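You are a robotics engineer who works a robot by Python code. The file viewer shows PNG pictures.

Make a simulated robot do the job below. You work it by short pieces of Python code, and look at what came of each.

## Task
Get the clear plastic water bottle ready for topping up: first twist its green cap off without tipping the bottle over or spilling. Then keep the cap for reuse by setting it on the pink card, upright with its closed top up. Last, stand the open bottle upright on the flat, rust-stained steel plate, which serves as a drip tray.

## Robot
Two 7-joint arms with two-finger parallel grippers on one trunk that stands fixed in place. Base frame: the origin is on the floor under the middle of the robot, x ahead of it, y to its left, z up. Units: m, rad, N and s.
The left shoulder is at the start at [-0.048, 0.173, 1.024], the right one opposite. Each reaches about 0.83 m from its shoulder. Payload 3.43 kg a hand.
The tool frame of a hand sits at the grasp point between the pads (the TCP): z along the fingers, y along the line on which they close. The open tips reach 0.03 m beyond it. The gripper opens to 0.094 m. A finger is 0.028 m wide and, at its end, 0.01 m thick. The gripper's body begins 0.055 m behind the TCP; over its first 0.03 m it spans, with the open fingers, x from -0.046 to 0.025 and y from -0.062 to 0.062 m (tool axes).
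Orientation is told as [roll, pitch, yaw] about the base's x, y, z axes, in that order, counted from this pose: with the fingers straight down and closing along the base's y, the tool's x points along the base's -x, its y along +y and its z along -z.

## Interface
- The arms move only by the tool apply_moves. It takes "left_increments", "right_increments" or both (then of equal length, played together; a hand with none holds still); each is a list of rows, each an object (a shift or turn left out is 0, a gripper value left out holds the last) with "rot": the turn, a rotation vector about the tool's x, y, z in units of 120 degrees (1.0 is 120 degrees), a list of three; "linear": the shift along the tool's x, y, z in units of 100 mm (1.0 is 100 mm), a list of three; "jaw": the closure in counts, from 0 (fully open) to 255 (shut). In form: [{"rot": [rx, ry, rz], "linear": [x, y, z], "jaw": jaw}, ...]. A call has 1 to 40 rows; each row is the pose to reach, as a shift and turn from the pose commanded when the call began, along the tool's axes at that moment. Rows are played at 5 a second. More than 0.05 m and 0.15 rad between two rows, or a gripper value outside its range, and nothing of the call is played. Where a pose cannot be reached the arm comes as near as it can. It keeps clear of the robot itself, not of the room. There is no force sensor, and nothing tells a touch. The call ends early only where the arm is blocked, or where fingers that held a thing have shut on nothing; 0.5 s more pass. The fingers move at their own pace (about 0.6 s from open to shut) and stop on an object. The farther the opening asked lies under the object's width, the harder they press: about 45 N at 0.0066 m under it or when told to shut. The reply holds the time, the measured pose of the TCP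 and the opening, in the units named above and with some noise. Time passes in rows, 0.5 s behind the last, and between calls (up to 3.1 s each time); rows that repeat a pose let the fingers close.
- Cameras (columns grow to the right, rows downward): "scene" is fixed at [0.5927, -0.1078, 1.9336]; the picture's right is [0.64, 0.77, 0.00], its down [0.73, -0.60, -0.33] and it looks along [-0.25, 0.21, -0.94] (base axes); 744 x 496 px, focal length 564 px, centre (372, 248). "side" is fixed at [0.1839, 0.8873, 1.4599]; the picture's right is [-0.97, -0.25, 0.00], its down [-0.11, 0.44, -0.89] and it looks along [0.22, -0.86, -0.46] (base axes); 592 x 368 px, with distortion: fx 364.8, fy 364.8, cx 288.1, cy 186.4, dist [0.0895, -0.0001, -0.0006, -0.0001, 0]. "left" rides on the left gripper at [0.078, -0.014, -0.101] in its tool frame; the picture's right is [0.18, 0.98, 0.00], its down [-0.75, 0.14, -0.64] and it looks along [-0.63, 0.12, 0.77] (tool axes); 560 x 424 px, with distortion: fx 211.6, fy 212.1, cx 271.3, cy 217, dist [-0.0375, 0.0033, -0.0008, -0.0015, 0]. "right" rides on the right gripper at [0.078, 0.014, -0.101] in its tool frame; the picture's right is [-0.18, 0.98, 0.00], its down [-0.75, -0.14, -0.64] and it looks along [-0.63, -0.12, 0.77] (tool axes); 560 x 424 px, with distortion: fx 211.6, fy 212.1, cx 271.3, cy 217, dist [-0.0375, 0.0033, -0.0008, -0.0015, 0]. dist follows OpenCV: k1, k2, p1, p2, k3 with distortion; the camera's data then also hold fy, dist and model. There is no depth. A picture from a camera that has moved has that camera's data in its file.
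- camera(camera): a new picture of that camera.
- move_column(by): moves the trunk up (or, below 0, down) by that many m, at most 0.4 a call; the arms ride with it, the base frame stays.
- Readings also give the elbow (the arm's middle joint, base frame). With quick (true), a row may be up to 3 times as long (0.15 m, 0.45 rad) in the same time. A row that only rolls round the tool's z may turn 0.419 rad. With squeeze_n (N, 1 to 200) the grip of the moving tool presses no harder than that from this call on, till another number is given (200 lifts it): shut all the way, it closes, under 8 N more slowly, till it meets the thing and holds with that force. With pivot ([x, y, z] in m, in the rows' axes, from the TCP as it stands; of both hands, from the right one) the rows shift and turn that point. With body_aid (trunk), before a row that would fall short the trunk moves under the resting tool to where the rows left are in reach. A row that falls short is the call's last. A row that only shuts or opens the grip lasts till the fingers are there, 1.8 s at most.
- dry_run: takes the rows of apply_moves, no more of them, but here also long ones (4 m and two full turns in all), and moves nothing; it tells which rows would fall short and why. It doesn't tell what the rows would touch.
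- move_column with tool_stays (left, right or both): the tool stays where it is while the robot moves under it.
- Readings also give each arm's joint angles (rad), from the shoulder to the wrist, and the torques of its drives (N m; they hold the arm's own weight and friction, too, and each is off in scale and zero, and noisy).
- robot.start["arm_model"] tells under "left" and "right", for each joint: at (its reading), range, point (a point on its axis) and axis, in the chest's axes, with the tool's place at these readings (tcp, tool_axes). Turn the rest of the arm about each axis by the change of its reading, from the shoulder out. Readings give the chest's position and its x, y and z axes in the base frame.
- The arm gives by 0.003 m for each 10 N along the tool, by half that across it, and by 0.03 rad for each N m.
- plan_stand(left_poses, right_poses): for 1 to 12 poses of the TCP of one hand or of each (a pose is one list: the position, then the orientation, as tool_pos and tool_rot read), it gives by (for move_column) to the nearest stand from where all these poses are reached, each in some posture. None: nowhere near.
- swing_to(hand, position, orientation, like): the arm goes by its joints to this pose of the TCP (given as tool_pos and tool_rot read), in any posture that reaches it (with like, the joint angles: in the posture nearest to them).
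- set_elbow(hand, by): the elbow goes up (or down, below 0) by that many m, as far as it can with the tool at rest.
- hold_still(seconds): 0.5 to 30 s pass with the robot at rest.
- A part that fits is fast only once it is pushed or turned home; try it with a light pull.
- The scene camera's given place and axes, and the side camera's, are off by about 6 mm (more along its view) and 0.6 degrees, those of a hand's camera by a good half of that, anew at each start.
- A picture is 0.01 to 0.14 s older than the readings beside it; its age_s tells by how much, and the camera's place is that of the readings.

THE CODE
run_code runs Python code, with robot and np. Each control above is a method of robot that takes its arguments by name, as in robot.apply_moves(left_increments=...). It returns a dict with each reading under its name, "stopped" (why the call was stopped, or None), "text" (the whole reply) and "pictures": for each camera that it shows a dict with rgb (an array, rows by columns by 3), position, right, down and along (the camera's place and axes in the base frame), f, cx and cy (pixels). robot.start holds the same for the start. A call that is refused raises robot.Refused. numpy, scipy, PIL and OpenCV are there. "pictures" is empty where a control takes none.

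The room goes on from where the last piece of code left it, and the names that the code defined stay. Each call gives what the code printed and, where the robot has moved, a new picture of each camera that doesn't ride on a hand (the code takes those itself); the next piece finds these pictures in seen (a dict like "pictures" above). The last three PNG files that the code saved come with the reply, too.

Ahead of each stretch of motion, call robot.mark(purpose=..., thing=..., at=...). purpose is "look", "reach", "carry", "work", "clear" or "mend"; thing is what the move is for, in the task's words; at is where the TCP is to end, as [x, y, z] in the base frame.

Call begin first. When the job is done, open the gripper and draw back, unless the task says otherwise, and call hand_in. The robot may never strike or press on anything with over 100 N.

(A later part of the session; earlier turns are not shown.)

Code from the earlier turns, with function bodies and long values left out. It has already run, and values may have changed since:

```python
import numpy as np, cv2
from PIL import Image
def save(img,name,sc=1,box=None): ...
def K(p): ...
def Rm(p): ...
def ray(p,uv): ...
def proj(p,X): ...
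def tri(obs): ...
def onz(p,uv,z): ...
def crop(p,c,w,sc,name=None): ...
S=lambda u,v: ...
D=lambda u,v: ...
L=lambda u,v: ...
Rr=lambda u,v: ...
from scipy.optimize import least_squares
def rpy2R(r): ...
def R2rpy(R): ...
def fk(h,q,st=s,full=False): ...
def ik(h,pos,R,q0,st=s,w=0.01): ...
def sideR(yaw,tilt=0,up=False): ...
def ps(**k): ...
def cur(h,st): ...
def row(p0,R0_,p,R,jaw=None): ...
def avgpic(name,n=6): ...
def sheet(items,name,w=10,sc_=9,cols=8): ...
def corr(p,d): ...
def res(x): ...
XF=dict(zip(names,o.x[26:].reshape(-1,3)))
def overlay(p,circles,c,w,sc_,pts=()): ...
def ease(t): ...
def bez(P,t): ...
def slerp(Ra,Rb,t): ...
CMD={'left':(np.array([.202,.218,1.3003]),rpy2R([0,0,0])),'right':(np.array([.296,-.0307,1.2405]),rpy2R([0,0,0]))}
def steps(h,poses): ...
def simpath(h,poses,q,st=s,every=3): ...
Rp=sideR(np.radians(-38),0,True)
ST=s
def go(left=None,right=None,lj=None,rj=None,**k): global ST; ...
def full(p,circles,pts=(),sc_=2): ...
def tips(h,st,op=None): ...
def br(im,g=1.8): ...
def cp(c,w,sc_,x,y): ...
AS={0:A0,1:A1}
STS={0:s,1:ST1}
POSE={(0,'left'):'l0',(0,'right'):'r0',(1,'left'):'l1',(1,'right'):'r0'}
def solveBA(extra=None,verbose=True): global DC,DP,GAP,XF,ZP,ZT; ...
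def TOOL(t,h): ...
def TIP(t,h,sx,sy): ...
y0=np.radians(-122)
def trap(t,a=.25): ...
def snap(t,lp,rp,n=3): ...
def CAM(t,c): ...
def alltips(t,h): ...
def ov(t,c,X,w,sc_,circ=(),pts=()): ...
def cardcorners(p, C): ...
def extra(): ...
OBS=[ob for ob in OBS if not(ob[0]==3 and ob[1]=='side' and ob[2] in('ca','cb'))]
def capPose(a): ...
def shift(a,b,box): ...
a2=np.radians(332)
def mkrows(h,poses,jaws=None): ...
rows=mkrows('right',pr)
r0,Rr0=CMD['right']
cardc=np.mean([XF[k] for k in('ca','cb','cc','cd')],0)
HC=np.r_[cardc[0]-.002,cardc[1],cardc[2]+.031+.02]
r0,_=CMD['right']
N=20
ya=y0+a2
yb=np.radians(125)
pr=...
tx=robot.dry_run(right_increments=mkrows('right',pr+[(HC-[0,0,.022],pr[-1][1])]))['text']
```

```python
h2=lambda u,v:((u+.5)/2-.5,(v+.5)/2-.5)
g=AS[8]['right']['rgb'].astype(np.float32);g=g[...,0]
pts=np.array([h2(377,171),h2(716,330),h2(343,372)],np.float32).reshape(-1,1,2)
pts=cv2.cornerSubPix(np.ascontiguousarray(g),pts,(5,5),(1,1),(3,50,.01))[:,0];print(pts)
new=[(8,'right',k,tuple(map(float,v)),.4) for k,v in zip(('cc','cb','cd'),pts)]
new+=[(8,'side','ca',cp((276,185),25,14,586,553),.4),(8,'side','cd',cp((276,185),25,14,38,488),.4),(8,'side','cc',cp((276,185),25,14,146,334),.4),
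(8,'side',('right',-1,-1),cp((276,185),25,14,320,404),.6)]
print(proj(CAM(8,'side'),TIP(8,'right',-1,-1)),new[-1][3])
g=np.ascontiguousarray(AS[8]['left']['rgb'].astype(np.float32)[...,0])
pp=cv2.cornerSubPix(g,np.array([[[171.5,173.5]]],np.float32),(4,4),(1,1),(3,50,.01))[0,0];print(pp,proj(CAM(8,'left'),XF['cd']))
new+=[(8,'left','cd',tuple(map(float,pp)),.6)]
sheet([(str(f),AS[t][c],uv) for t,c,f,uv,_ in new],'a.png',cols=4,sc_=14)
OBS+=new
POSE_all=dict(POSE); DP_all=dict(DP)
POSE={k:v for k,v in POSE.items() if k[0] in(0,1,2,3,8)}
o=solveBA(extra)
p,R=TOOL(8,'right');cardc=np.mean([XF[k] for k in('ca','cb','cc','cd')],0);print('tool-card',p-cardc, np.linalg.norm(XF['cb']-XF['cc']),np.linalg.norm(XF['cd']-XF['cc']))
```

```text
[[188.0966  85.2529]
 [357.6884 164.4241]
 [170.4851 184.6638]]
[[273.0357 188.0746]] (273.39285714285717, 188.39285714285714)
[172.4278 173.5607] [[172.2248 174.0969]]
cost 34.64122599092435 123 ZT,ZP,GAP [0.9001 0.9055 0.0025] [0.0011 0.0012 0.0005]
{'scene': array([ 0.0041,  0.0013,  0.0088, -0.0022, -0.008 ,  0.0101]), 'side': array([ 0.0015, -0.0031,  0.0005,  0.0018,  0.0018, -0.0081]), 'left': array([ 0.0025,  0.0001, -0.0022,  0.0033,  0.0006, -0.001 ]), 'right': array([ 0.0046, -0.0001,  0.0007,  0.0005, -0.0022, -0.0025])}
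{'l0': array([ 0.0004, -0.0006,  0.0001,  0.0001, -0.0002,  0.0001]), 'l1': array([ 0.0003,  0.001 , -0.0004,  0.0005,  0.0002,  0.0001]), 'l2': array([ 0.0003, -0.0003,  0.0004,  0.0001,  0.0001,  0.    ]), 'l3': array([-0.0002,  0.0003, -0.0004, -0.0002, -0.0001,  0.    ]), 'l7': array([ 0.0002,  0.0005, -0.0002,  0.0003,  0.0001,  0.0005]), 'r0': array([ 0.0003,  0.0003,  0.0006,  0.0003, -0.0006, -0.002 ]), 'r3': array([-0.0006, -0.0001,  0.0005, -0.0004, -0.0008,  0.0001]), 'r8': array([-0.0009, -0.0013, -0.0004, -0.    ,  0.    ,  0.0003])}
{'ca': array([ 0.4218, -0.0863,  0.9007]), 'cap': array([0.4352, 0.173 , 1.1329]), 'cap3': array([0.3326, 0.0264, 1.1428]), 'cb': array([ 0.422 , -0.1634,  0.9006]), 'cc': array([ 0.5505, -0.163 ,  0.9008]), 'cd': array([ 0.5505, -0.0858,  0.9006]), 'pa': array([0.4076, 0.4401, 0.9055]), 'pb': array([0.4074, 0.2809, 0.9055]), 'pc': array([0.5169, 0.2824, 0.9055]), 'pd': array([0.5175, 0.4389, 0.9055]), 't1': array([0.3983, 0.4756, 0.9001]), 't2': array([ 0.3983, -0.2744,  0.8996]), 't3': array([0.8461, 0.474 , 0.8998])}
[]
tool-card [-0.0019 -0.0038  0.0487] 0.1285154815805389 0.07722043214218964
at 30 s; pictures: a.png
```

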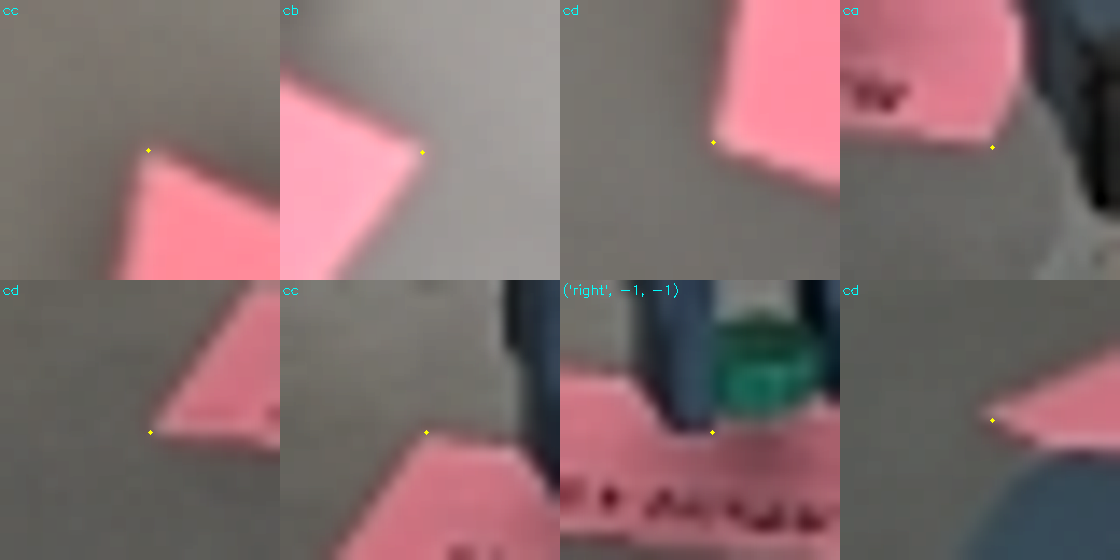

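```python
r0,Rr0=CMD['right'];T=r0+[.001,.003,-.018];N=5
pr=[(r0+(T-r0)*np.array([ease(i/3),ease(i/3),ease(i/N)]),Rr0) for i in range(1,N+1)]
robot.mark(purpose='carry',thing='green cap',at=T.tolist())
go(right=pr)
snap(9,'l7','r9');DP['r9']=DP['r8']
p,R=TOOL(9,'right')
Image.fromarray(full(CAM(9,'right'),[],alltips(9,'right')+list(XF.values()))).save('a.png')
Image.fromarray(br(np.hstack([ov(9,'side',p+[0,0,-.03],25,14),ov(9,'left',p+[0,0,-.03],35,10)]),1.5)).save('b.png')
```

```text
time: 31.8
left_tool_pos: [0.3336, 0.0258, 1.0125]
left_tool_rot: [1.764, 1.569, -2.457]
left_opening: 0.076
left_joint angles: [0.799, 0.447, 0.81, 2.417, 1.833, 0.881, 0.019]
left_joint torques: [-3.16, -10.21, 5.27, -3.35, 0.0, 1.97, -0.01]
left_elbow: [0.1104, 0.3592, 1.2369]
right_tool_pos: [0.485, -0.1231, 0.9337]
right_tool_rot: [0.001, -0.002, 2.182]
right_opening: 0.0283
right_joint angles: [-0.075, 0.714, 0.236, 1.225, -0.557, 1.232, -1.759]
right_joint torques: [-4.79, -17.29, 4.33, -4.59, 0.06, -0.12, -0.01]
right_elbow: [0.2132, -0.2254, 1.209]
right joints allow a turn about the tool's z of: [5.585, -1.396]
trunk travel left (down, up): [-0.299, 0.037]
chest position: [-0.0778, 0.0001, 1.0273]
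chest axes: [[0.9922, 0.0, -0.1248], [0.0, 1.0, 0.0], [0.1248, 0.0, 0.9922]] 
stopped: None
left err [-0.0014  0.0008  0.0005] [-0.0011  0.0014  0.0027]
right err [-0.0003 -0.0005  0.0012] [0.0011 0.002  0.0003]
9 side crop (np.int64(276), np.int64(190)) 25 14
9 left crop (np.int64(221), np.int64(179)) 35 10
at 32 s; pictures: scene, side, a.png, b.png
```

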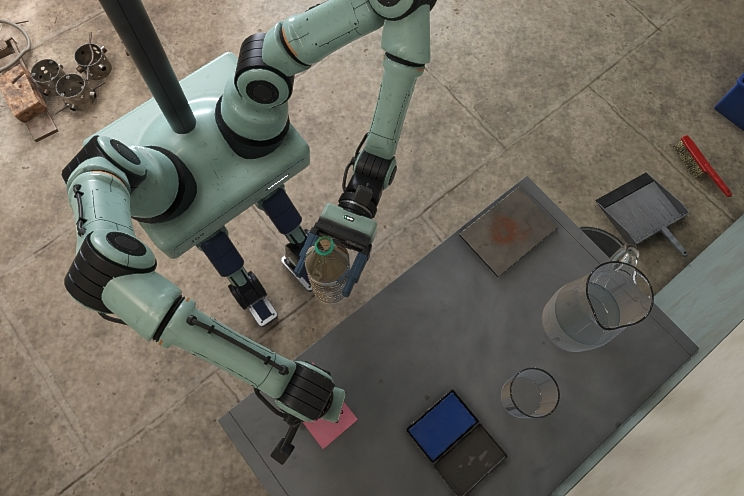

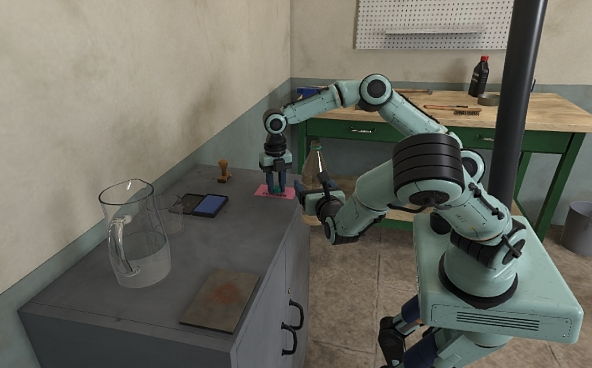

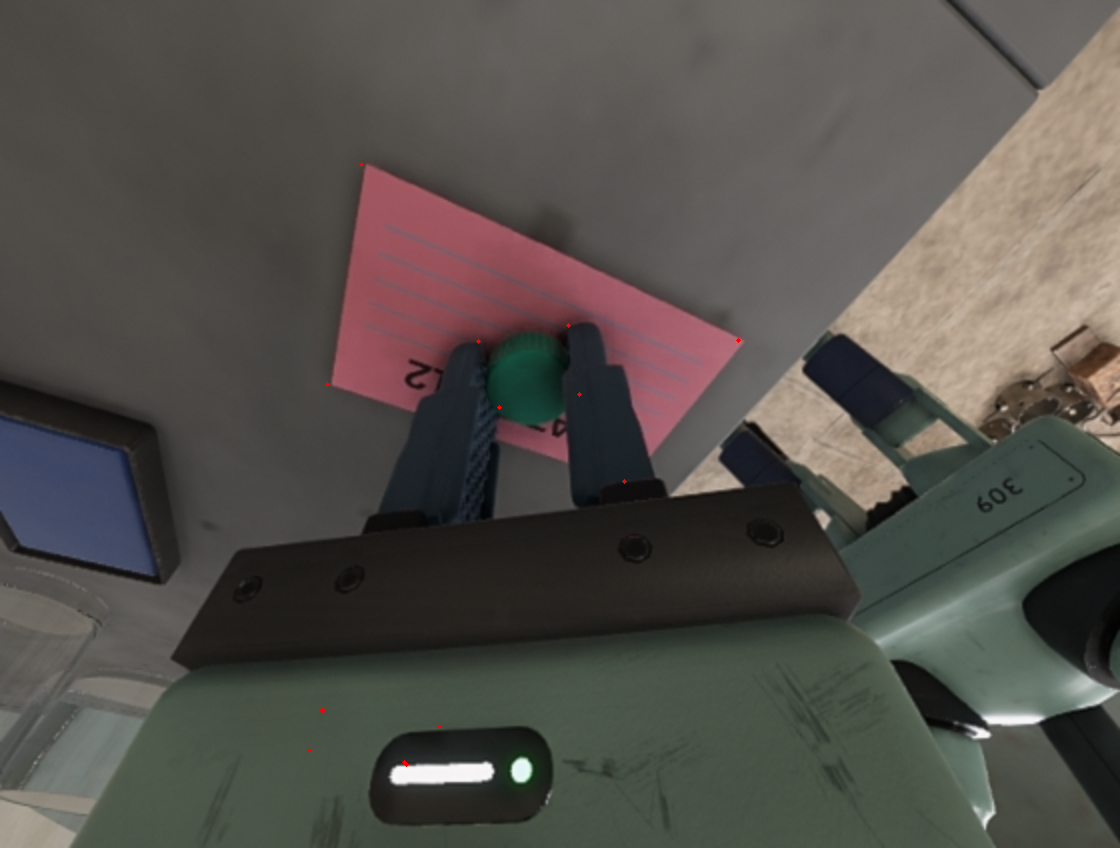

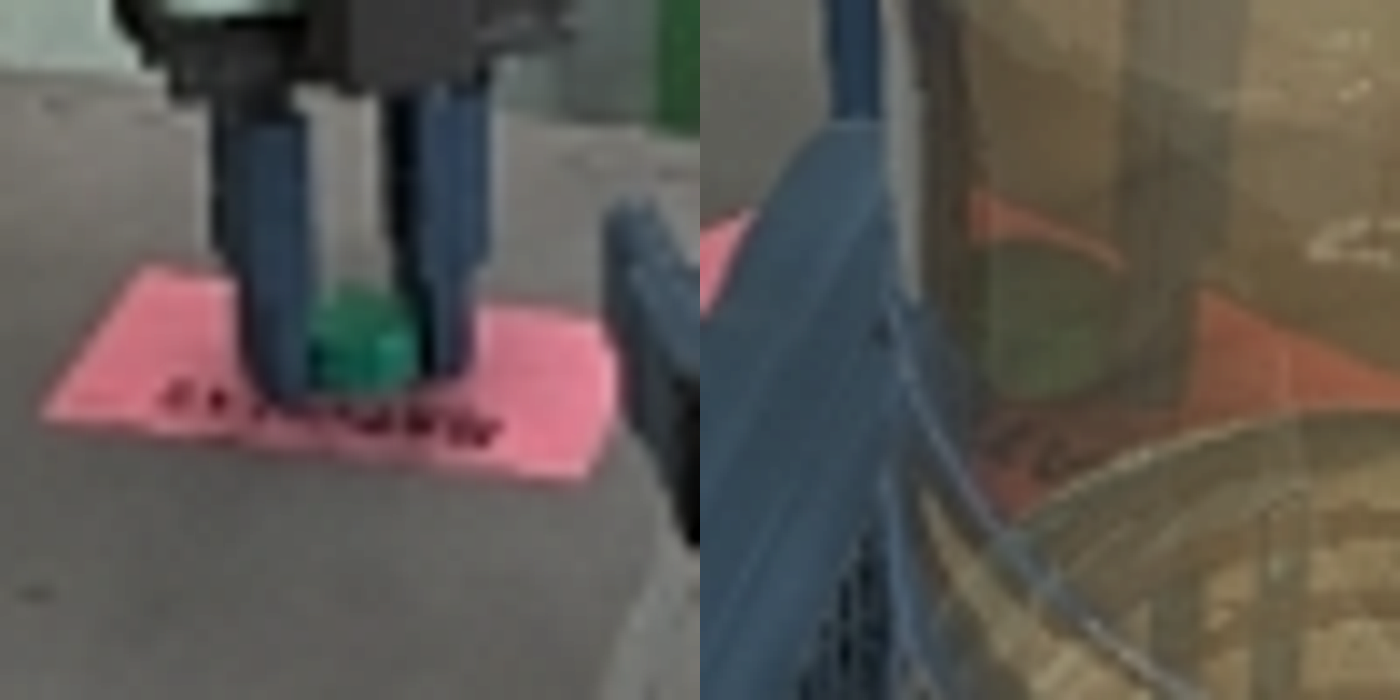

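```python
g=np.ascontiguousarray(AS[9]['right']['rgb'].astype(np.float32)[...,0])
pts9=cv2.cornerSubPix(g,np.array([h2(366,163),h2(741,340),h2(331,385)],np.float32).reshape(-1,1,2),(5,5),(1,1),(3,50,.01))[:,0]
def f(d):
    DP['r9']=np.r_[d,DP['r8'][3:]]; return (proj(CAM(9,'right'),np.array([XF[k] for k in('cc','cb','cd')]))-pts9).ravel()
r=least_squares(f,np.zeros(3),x_scale=.001);f(r.x);print(r.fun,TOOL(9,'right')[0]-cardc, fk('right',STS[8]['right_joint angles'],ST)[0],fk('right',ST['right_joint angles'],ST)[0])
```

```text
[ 0.0393 -0.0575 -0.0439  0.0109 -0.0094  0.0676] [-0.0007  0.0013  0.0317] [ 0.4844 -0.1277  0.9502] [ 0.4855 -0.1222  0.9332]
at 32 s; pictures: none, as the robot has not moved
```

```python
r0,Rr0=CMD['right'];r1=r0-[0,0,.0012];E=np.array([.42,-.17,1.07]);N=9
pr=[(r1,Rr0),(r1,Rr0)]+[(bez([r1,r1+[0,0,.08],E],ease(i/N)),Rr0) for i in range(1,N+1)]
rj=[255,125]+[int(125*(1-ease(i/N))) for i in range(1,N+1)]
print(steps('right',pr))
robot.mark(purpose='clear',thing='green cap',at=E.tolist())
go(right=pr,rj=rj)
snap(10,'l7','r10')
Image.fromarray(full(CAM(10,'right'),[],list(XF.values()))).save('a.png')
Image.fromarray(br(np.hstack([ov(10,'side',cardc,25,14),ov(10,'scene',cardc,50,7)]),1.3)).save('b.png')
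```

```text
(np.float64(0.0278609306188505), 0.0)
time: 34.6
left_tool_pos: [0.3335, 0.0258, 1.0125]
left_tool_rot: [1.815, 1.569, -2.406]
left_opening: 0.076
left_joint angles: [0.799, 0.447, 0.81, 2.417, 1.833, 0.881, 0.019]
left_joint torques: [-3.09, -10.72, 5.42, -3.18, 0.07, 1.98, -0.02]
left_elbow: [0.1104, 0.3592, 1.2369]
right_tool_pos: [0.4199, -0.1691, 1.0698]
right_tool_rot: [-0.005, 0.002, 2.184]
right_opening: 0.093
right_joint angles: [-0.054, 0.367, 0.276, 1.342, -0.473, 1.44, -1.833]
right_joint torques: [-3.76, -13.63, 3.87, -5.17, 0.13, 0.01, -0.07]
right_elbow: [0.1321, -0.2569, 1.2796]
right joints allow a turn about the tool's z of: [5.061, -1.222]
trunk travel left (down, up): [-0.299, 0.037]
chest position: [-0.0779, 0.0001, 1.0273]
chest axes: [[0.9922, 0.0, -0.1247], [0.0, 1.0, 0.0], [0.1247, 0.0, 0.9922]] 
stopped: None
left err [-0.0015  0.0008  0.0005] [-0.0012  0.0013  0.0027]
right err [-0.0001  0.0009 -0.0002] [ 0.0012 -0.0052  0.0023]
10 side crop (np.int64(276), np.int64(191)) 25 14
10 scene crop (np.int64(317), np.int64(404)) 50 7
at 35 s; pictures: scene, side, a.png, b.png
```

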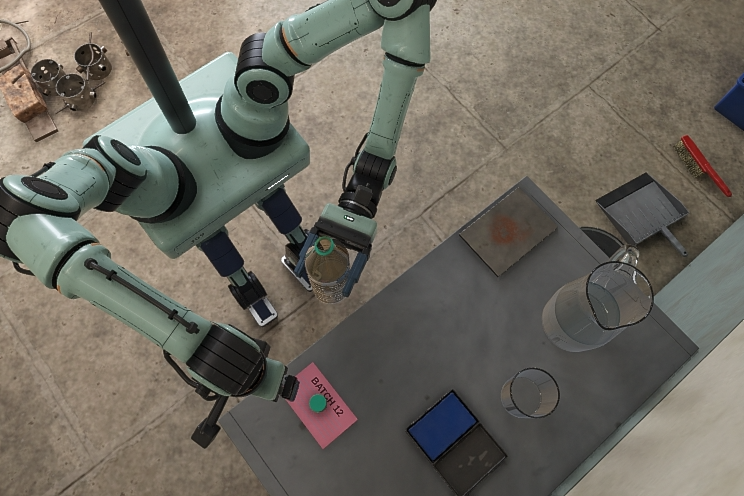

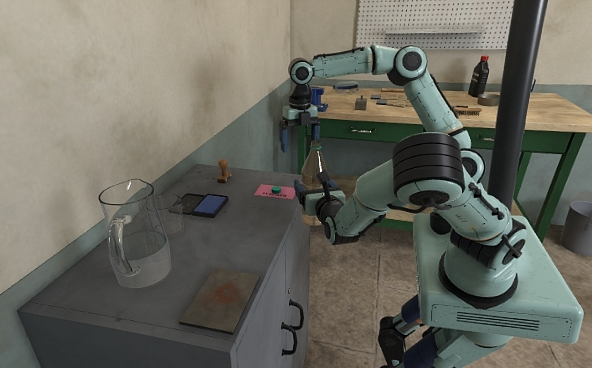

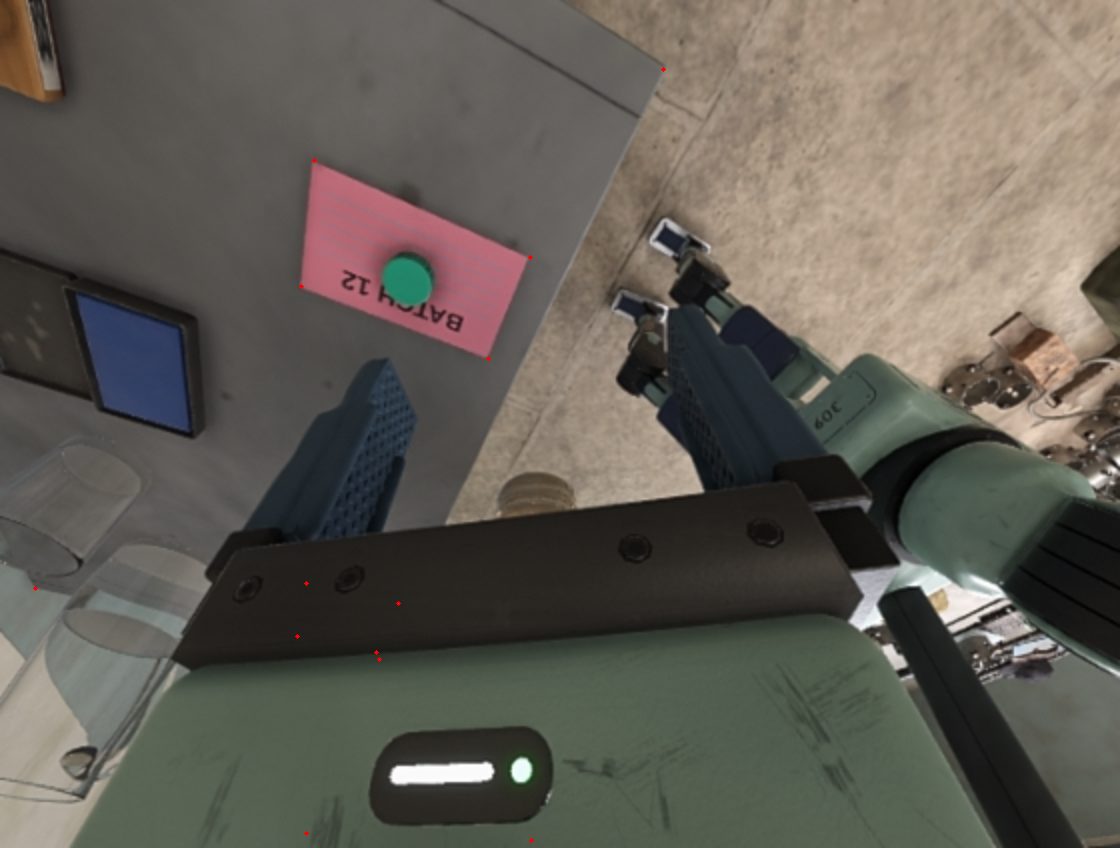

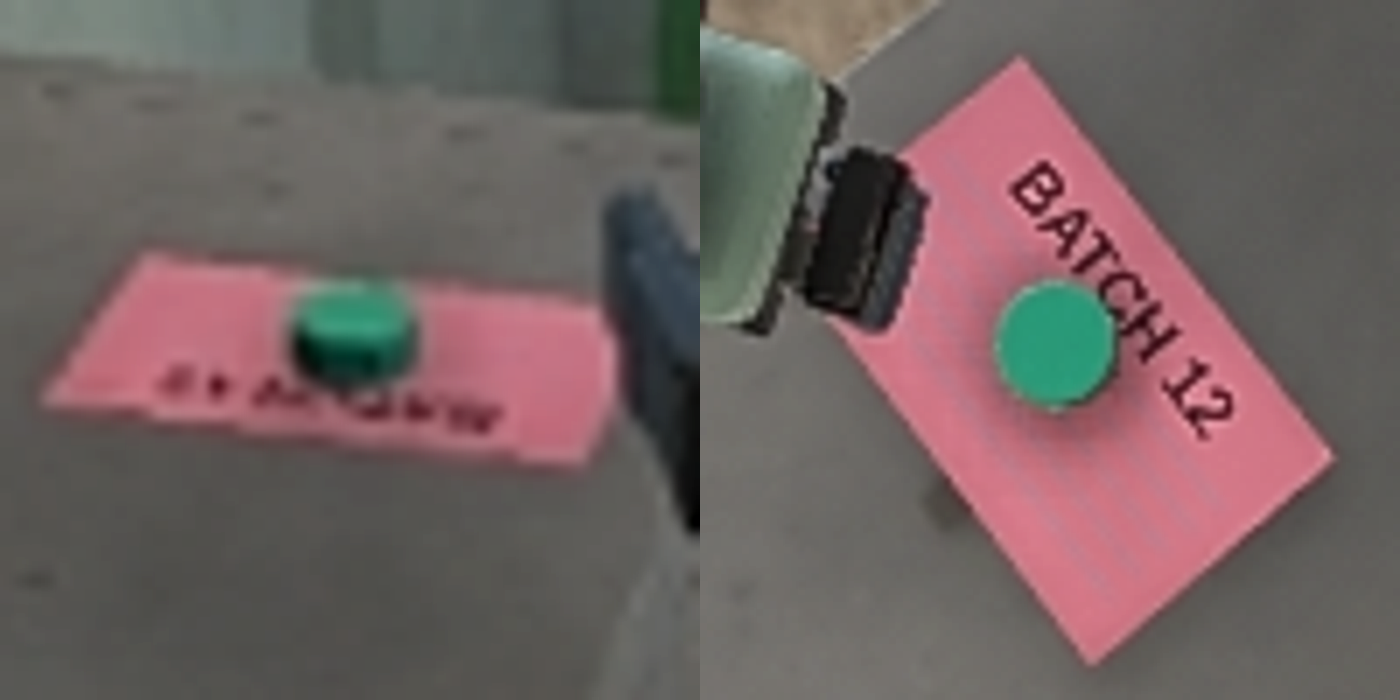

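```python
pc=np.mean([XF[k] for k in('pa','pb','pc','pd')],0);print(pc,'jug',onz(CAM(10,'scene'),(576,316),ZT))
PL=np.r_[pc[:2],1.0008+(ZP-ZT)-.0003];l0,Rl0=CMD['left'];N=24
pl=[(bez([l0,l0+[.02,.06,.03],PL+[0,0,.05],PL+[0,0,.025],PL],ease(i/N)),slerp(Rl0,Rp,ease(i/(N-6)))) for i in range(1,N+1)]
print(steps('left',pl));simpath('left',pl,ST['left_joint angles'],ST,3)
tx=robot.dry_run(left_increments=mkrows('left',pl+[(PL-.13*Rp[:,2]+[0,0,.02],Rp)]))['text'];print(tx)
if tx.startswith('every'):
    robot.mark(purpose='carry',thing='open bottle',at=PL.tolist())
    go(left=pl)
    snap(11,'l11','r10')
    circ=[(pc+[0,0,.006],.0375),(pc+[0,0,XF['cap'][2]-ZT-.015],.015)]
    Image.fromarray(np.hstack([AS[10]['left']['rgb'],AS[11]['left']['rgb']])).save('a.png')
    Image.fromarray(br(np.hstack([ov(11,'side',pc+[0,0,.1],80,4,circ),ov(11,'scene',pc+[0,0,.1],80,4,circ)]),1.3)).save('b.png')
    print('bottle in hand',shift(AS[10]['left']['rgb'],AS[11]['left']['rgb'],(230,215,310,255)))
```

```text
[0.4624 0.3606 0.9055] jug [0.6633 0.3425 0.9001]
(np.float64(0.03705958667724667), 0.036368789284512294)
0 [0.335 0.026 1.013] [0.8  0.45 0.81 2.41 1.83 0.88 0.02] 0.0 elb [0.11 0.36 1.24] wr [0.24 0.21 1.01]
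3 [0.342 0.046 1.02 ] [0.85 0.39 0.81 2.41 1.82 0.91 0.07] 0.0 elb [0.1  0.36 1.25] wr [0.24 0.22 1.02]
6 [0.365 0.108 1.031] [0.96 0.31 0.77 2.33 1.71 0.99 0.23] 0.0 elb [0.07 0.36 1.26] wr [0.25 0.27 1.03]
9 [0.403 0.206 1.04 ] [1.07 0.31 0.69 2.13 1.56 1.07 0.45] 0.0 elb [0.06 0.37 1.26] wr [0.27 0.36 1.04]
12 [0.438 0.297 1.039] [1.11 0.4  0.63 1.87 1.45 1.1  0.61] 0.0 elb [0.07 0.39 1.24] wr [0.29 0.44 1.04]
15 [0.457 0.346 1.029] [1.11 0.48 0.59 1.72 1.42 1.09 0.67] 0.0 elb [0.07 0.41 1.22] wr [0.3  0.47 1.03]
18 [0.462 0.359 1.016] [1.1  0.53 0.58 1.68 1.4  1.09 0.68] 0.0 elb [0.08 0.41 1.2 ] wr [0.3  0.49 1.02]
21 [0.462 0.361 1.008] [1.1  0.55 0.57 1.67 1.39 1.09 0.66] 0.0 elb [0.08 0.42 1.2 ] wr [0.3  0.49 1.01]
23 [0.462 0.361 1.006] [1.1  0.55 0.57 1.67 1.39 1.09 0.66] 0.0 elb [0.08 0.42 1.2 ] wr [0.3  0.49 1.01]
every row is in reach
time: 39.6
left_tool_pos: [0.4641, 0.3607, 1.0093]
left_tool_rot: [-2.356, 1.57, 0.122]
left_opening: 0.076
left_joint angles: [1.098, 0.55, 0.569, 1.662, 1.391, 1.096, 0.668]
left_joint torques: [-2.82, -13.87, 3.5, -3.73, 0.42, 0.31, 0.05]
left_elbow: [0.0805, 0.4166, 1.1968]
right_tool_pos: [0.4198, -0.1691, 1.0697]
right_tool_rot: [-0.005, 0.002, 2.182]
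right_opening: 0.093
right_joint angles: [-0.054, 0.368, 0.276, 1.342, -0.473, 1.44, -1.833]
right_joint torques: [-3.55, -14.17, 4.12, -4.95, 0.09, -0.12, -0.01]
right_elbow: [0.1348, -0.2553, 1.2819]
left joints allow a turn about the tool's z of: [3.665, -2.269]
trunk travel left (down, up): [-0.299, 0.037]
chest position: [-0.0781, 0.0, 1.0276]
chest axes: [[0.9923, 0.0, -0.1239], [0.0, 1.0, 0.0001], [0.1239, -0.0001, 0.9923]] 
stopped: None
left err [0.0017 0.0001 0.0034] [ 0.0001 -0.0008 -0.0004]
right err [-0.0002  0.0009 -0.0003] [ 0.0012 -0.0052  0.0003]
11 side crop (np.int64(218), np.int64(258)) 80 4
11 scene crop (np.int64(522), np.int64(210)) 80 4
bottle in hand (array([-0.28, -0.02]), 0.52)
at 40 s; pictures: scene, side, a.png, b.png
```

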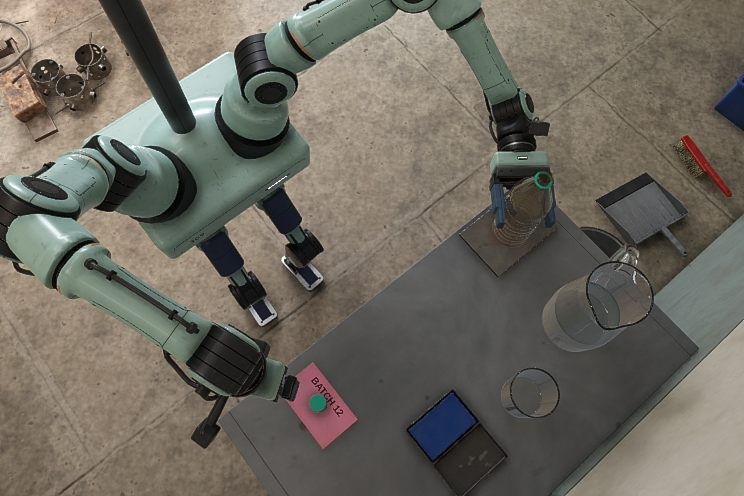

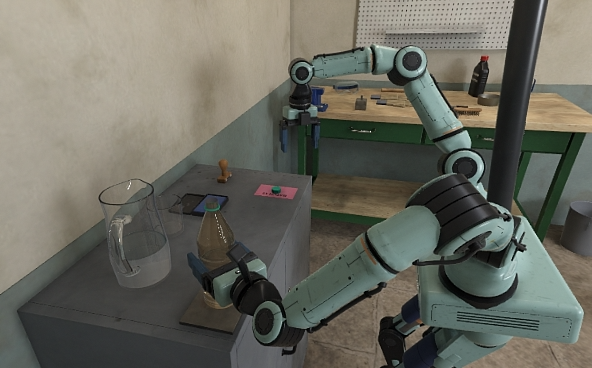

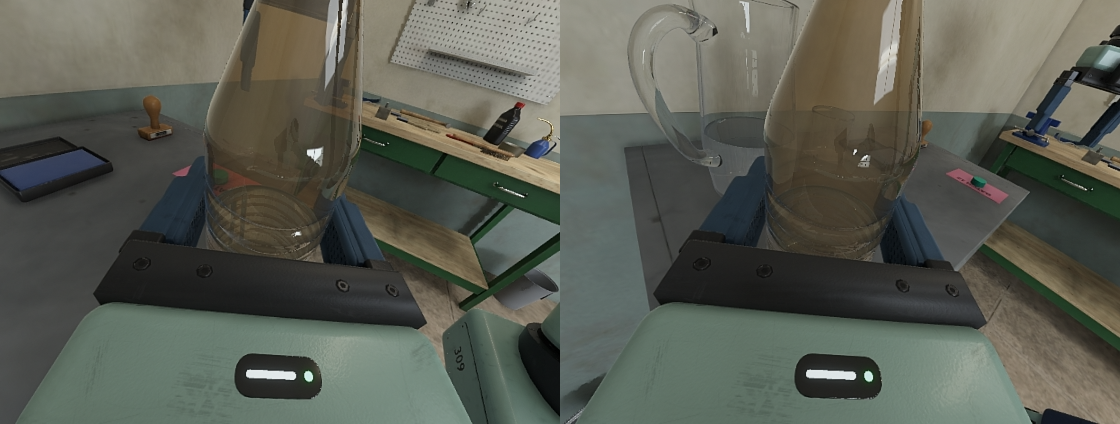

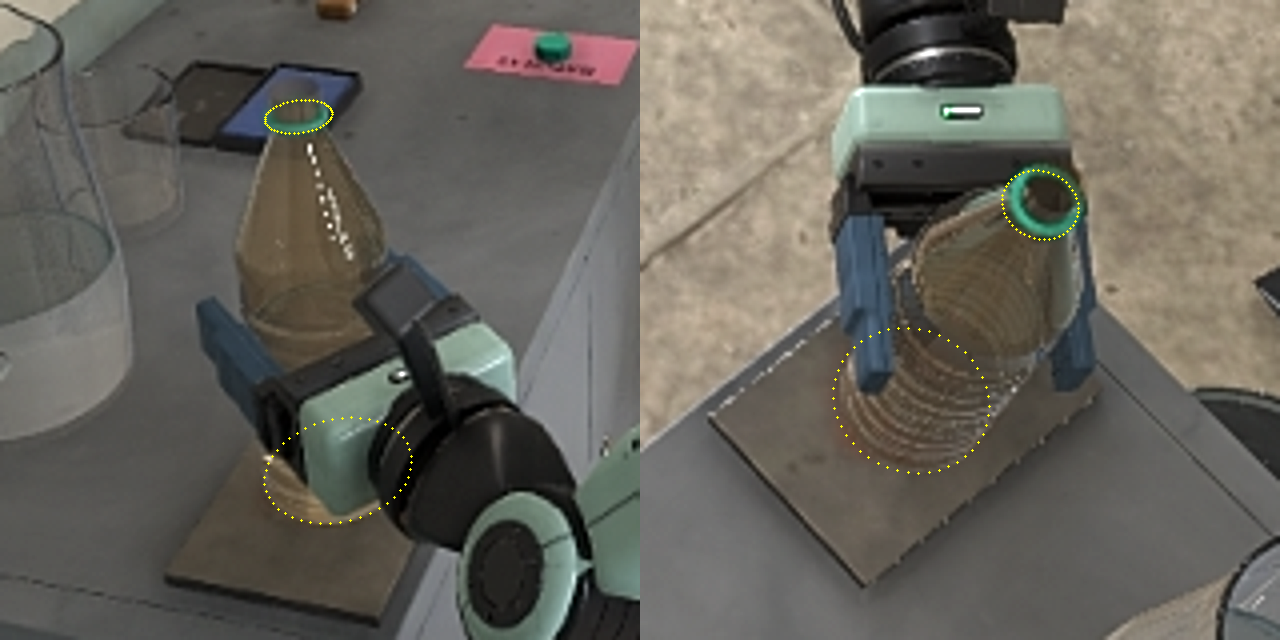

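```python
l0,Rl0=CMD['left'];E=l0-.15*Rl0[:,2]+[0,0,.025];N=10
pl=[(l0,Rl0)]+[(bez([l0,l0-.08*Rl0[:,2]+[0,0,.002],E],ease(i/N)),Rl0) for i in range(1,N+1)]
tx=robot.dry_run(left_increments=mkrows('left',pl))['text'];print(tx)
if tx.startswith('every'):
    robot.mark(purpose='clear',thing='open bottle',at=E.tolist())
    go(left=pl,lj=[0]*len(pl))
    snap(12,'l12','r10')
    Image.fromarray(full(CAM(12,'left'),circ[:1],[XF[k] for k in('pa','pb','pc','pd')])).save('a.png')
    Image.fromarray(br(np.hstack([ov(12,'side',pc+[0,0,.1],80,4,circ),ov(12,'scene',pc+[0,0,.1],80,4,circ)]),1.3)).save('b.png')
    Image.fromarray(br(np.hstack([crop(AS[t]['left'],(270,205),70,5) for t in(2,11)]),1.8)).save('c.png')
```

```text
every row is in reach
time: 42.5
left_tool_pos: [0.3444, 0.4517, 1.0322]
left_tool_rot: [-2.054, 1.568, 0.424]
left_opening: 0.0942
left_joint angles: [1.374, 0.424, 0.471, 1.677, 1.283, 1.457, 0.745]
left_joint torques: [-0.42, -13.68, 2.48, -5.54, 0.79, 0.87, 0.02]
left_elbow: [0.0244, 0.4187, 1.2274]
right_tool_pos: [0.4201, -0.169, 1.0697]
right_tool_rot: [-0.005, 0.002, 2.182]
right_opening: 0.093
right_joint angles: [-0.054, 0.368, 0.276, 1.342, -0.473, 1.44, -1.833]
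right_joint torques: [-3.72, -13.84, 4.1, -4.95, 0.04, -0.06, -0.05]
right_elbow: [0.1348, -0.2553, 1.2819]
left joints allow a turn about the tool's z of: [3.84, -2.269]
trunk travel left (down, up): [-0.299, 0.037]
chest position: [-0.0778, 0.0001, 1.0276]
chest axes: [[0.9922, 0.0, -0.1243], [0.0, 1.0, 0.0], [0.1243, 0.0, 0.9922]] 
stopped: None
left err [ 0.0002 -0.0013  0.0013] [ 0.0012 -0.0025 -0.0004]
right err [ 0.0001  0.001  -0.0003] [ 0.0012 -0.0052  0.0003]
12 side crop (np.int64(218), np.int64(258)) 80 4
12 scene crop (np.int64(522), np.int64(210)) 80 4
at 42 s; pictures: scene, side, a.png, b.png, c.png
```

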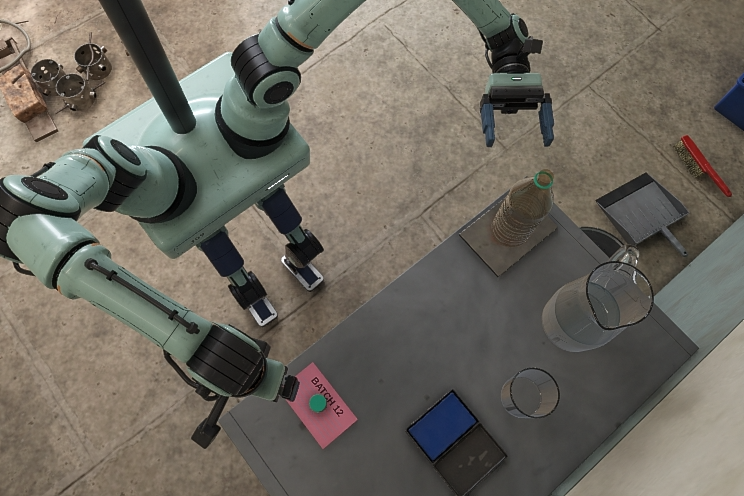

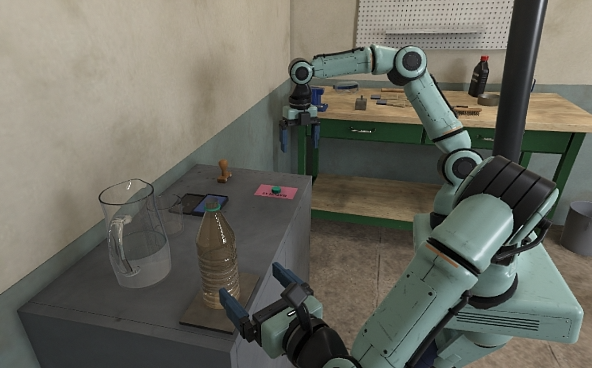

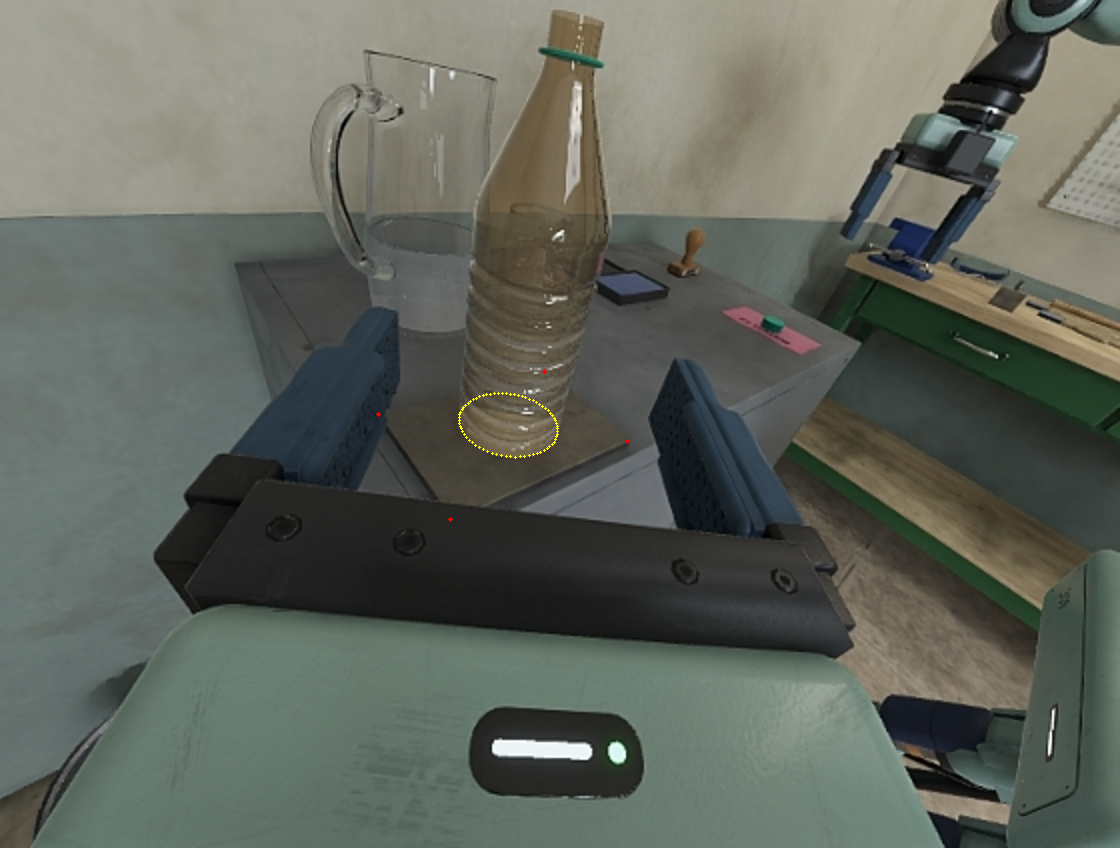

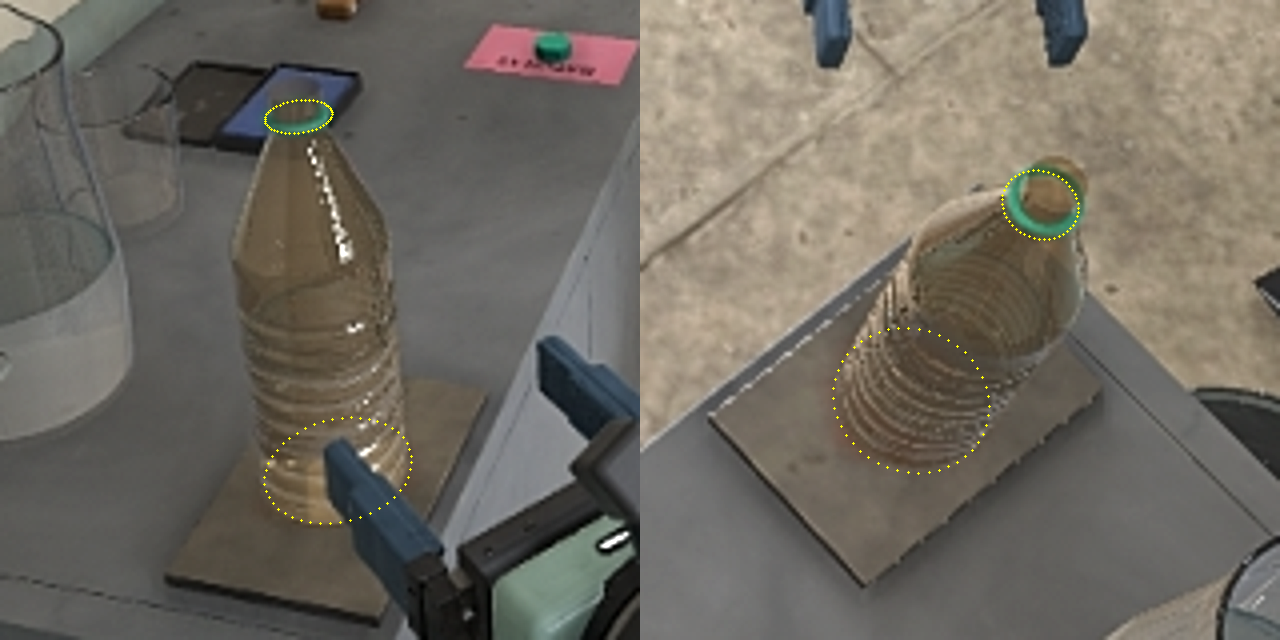

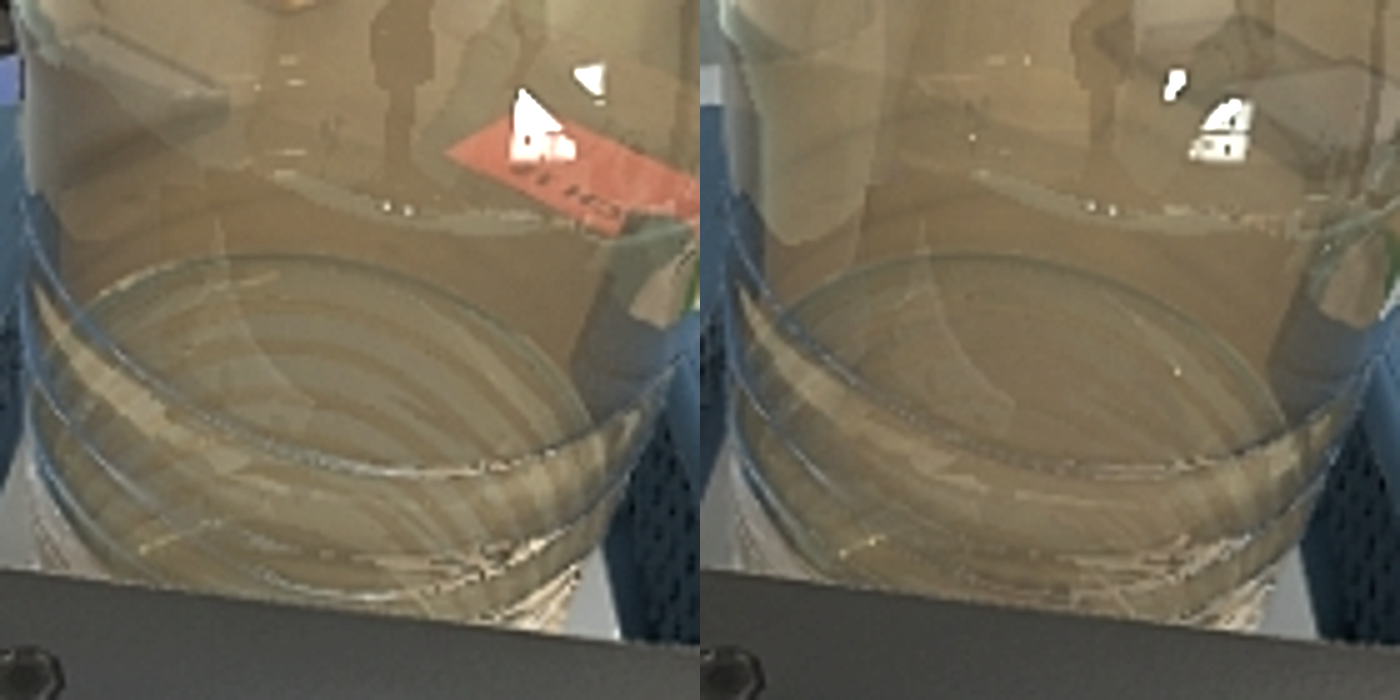

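Request:
hand_in()

```text
Handed in.
```

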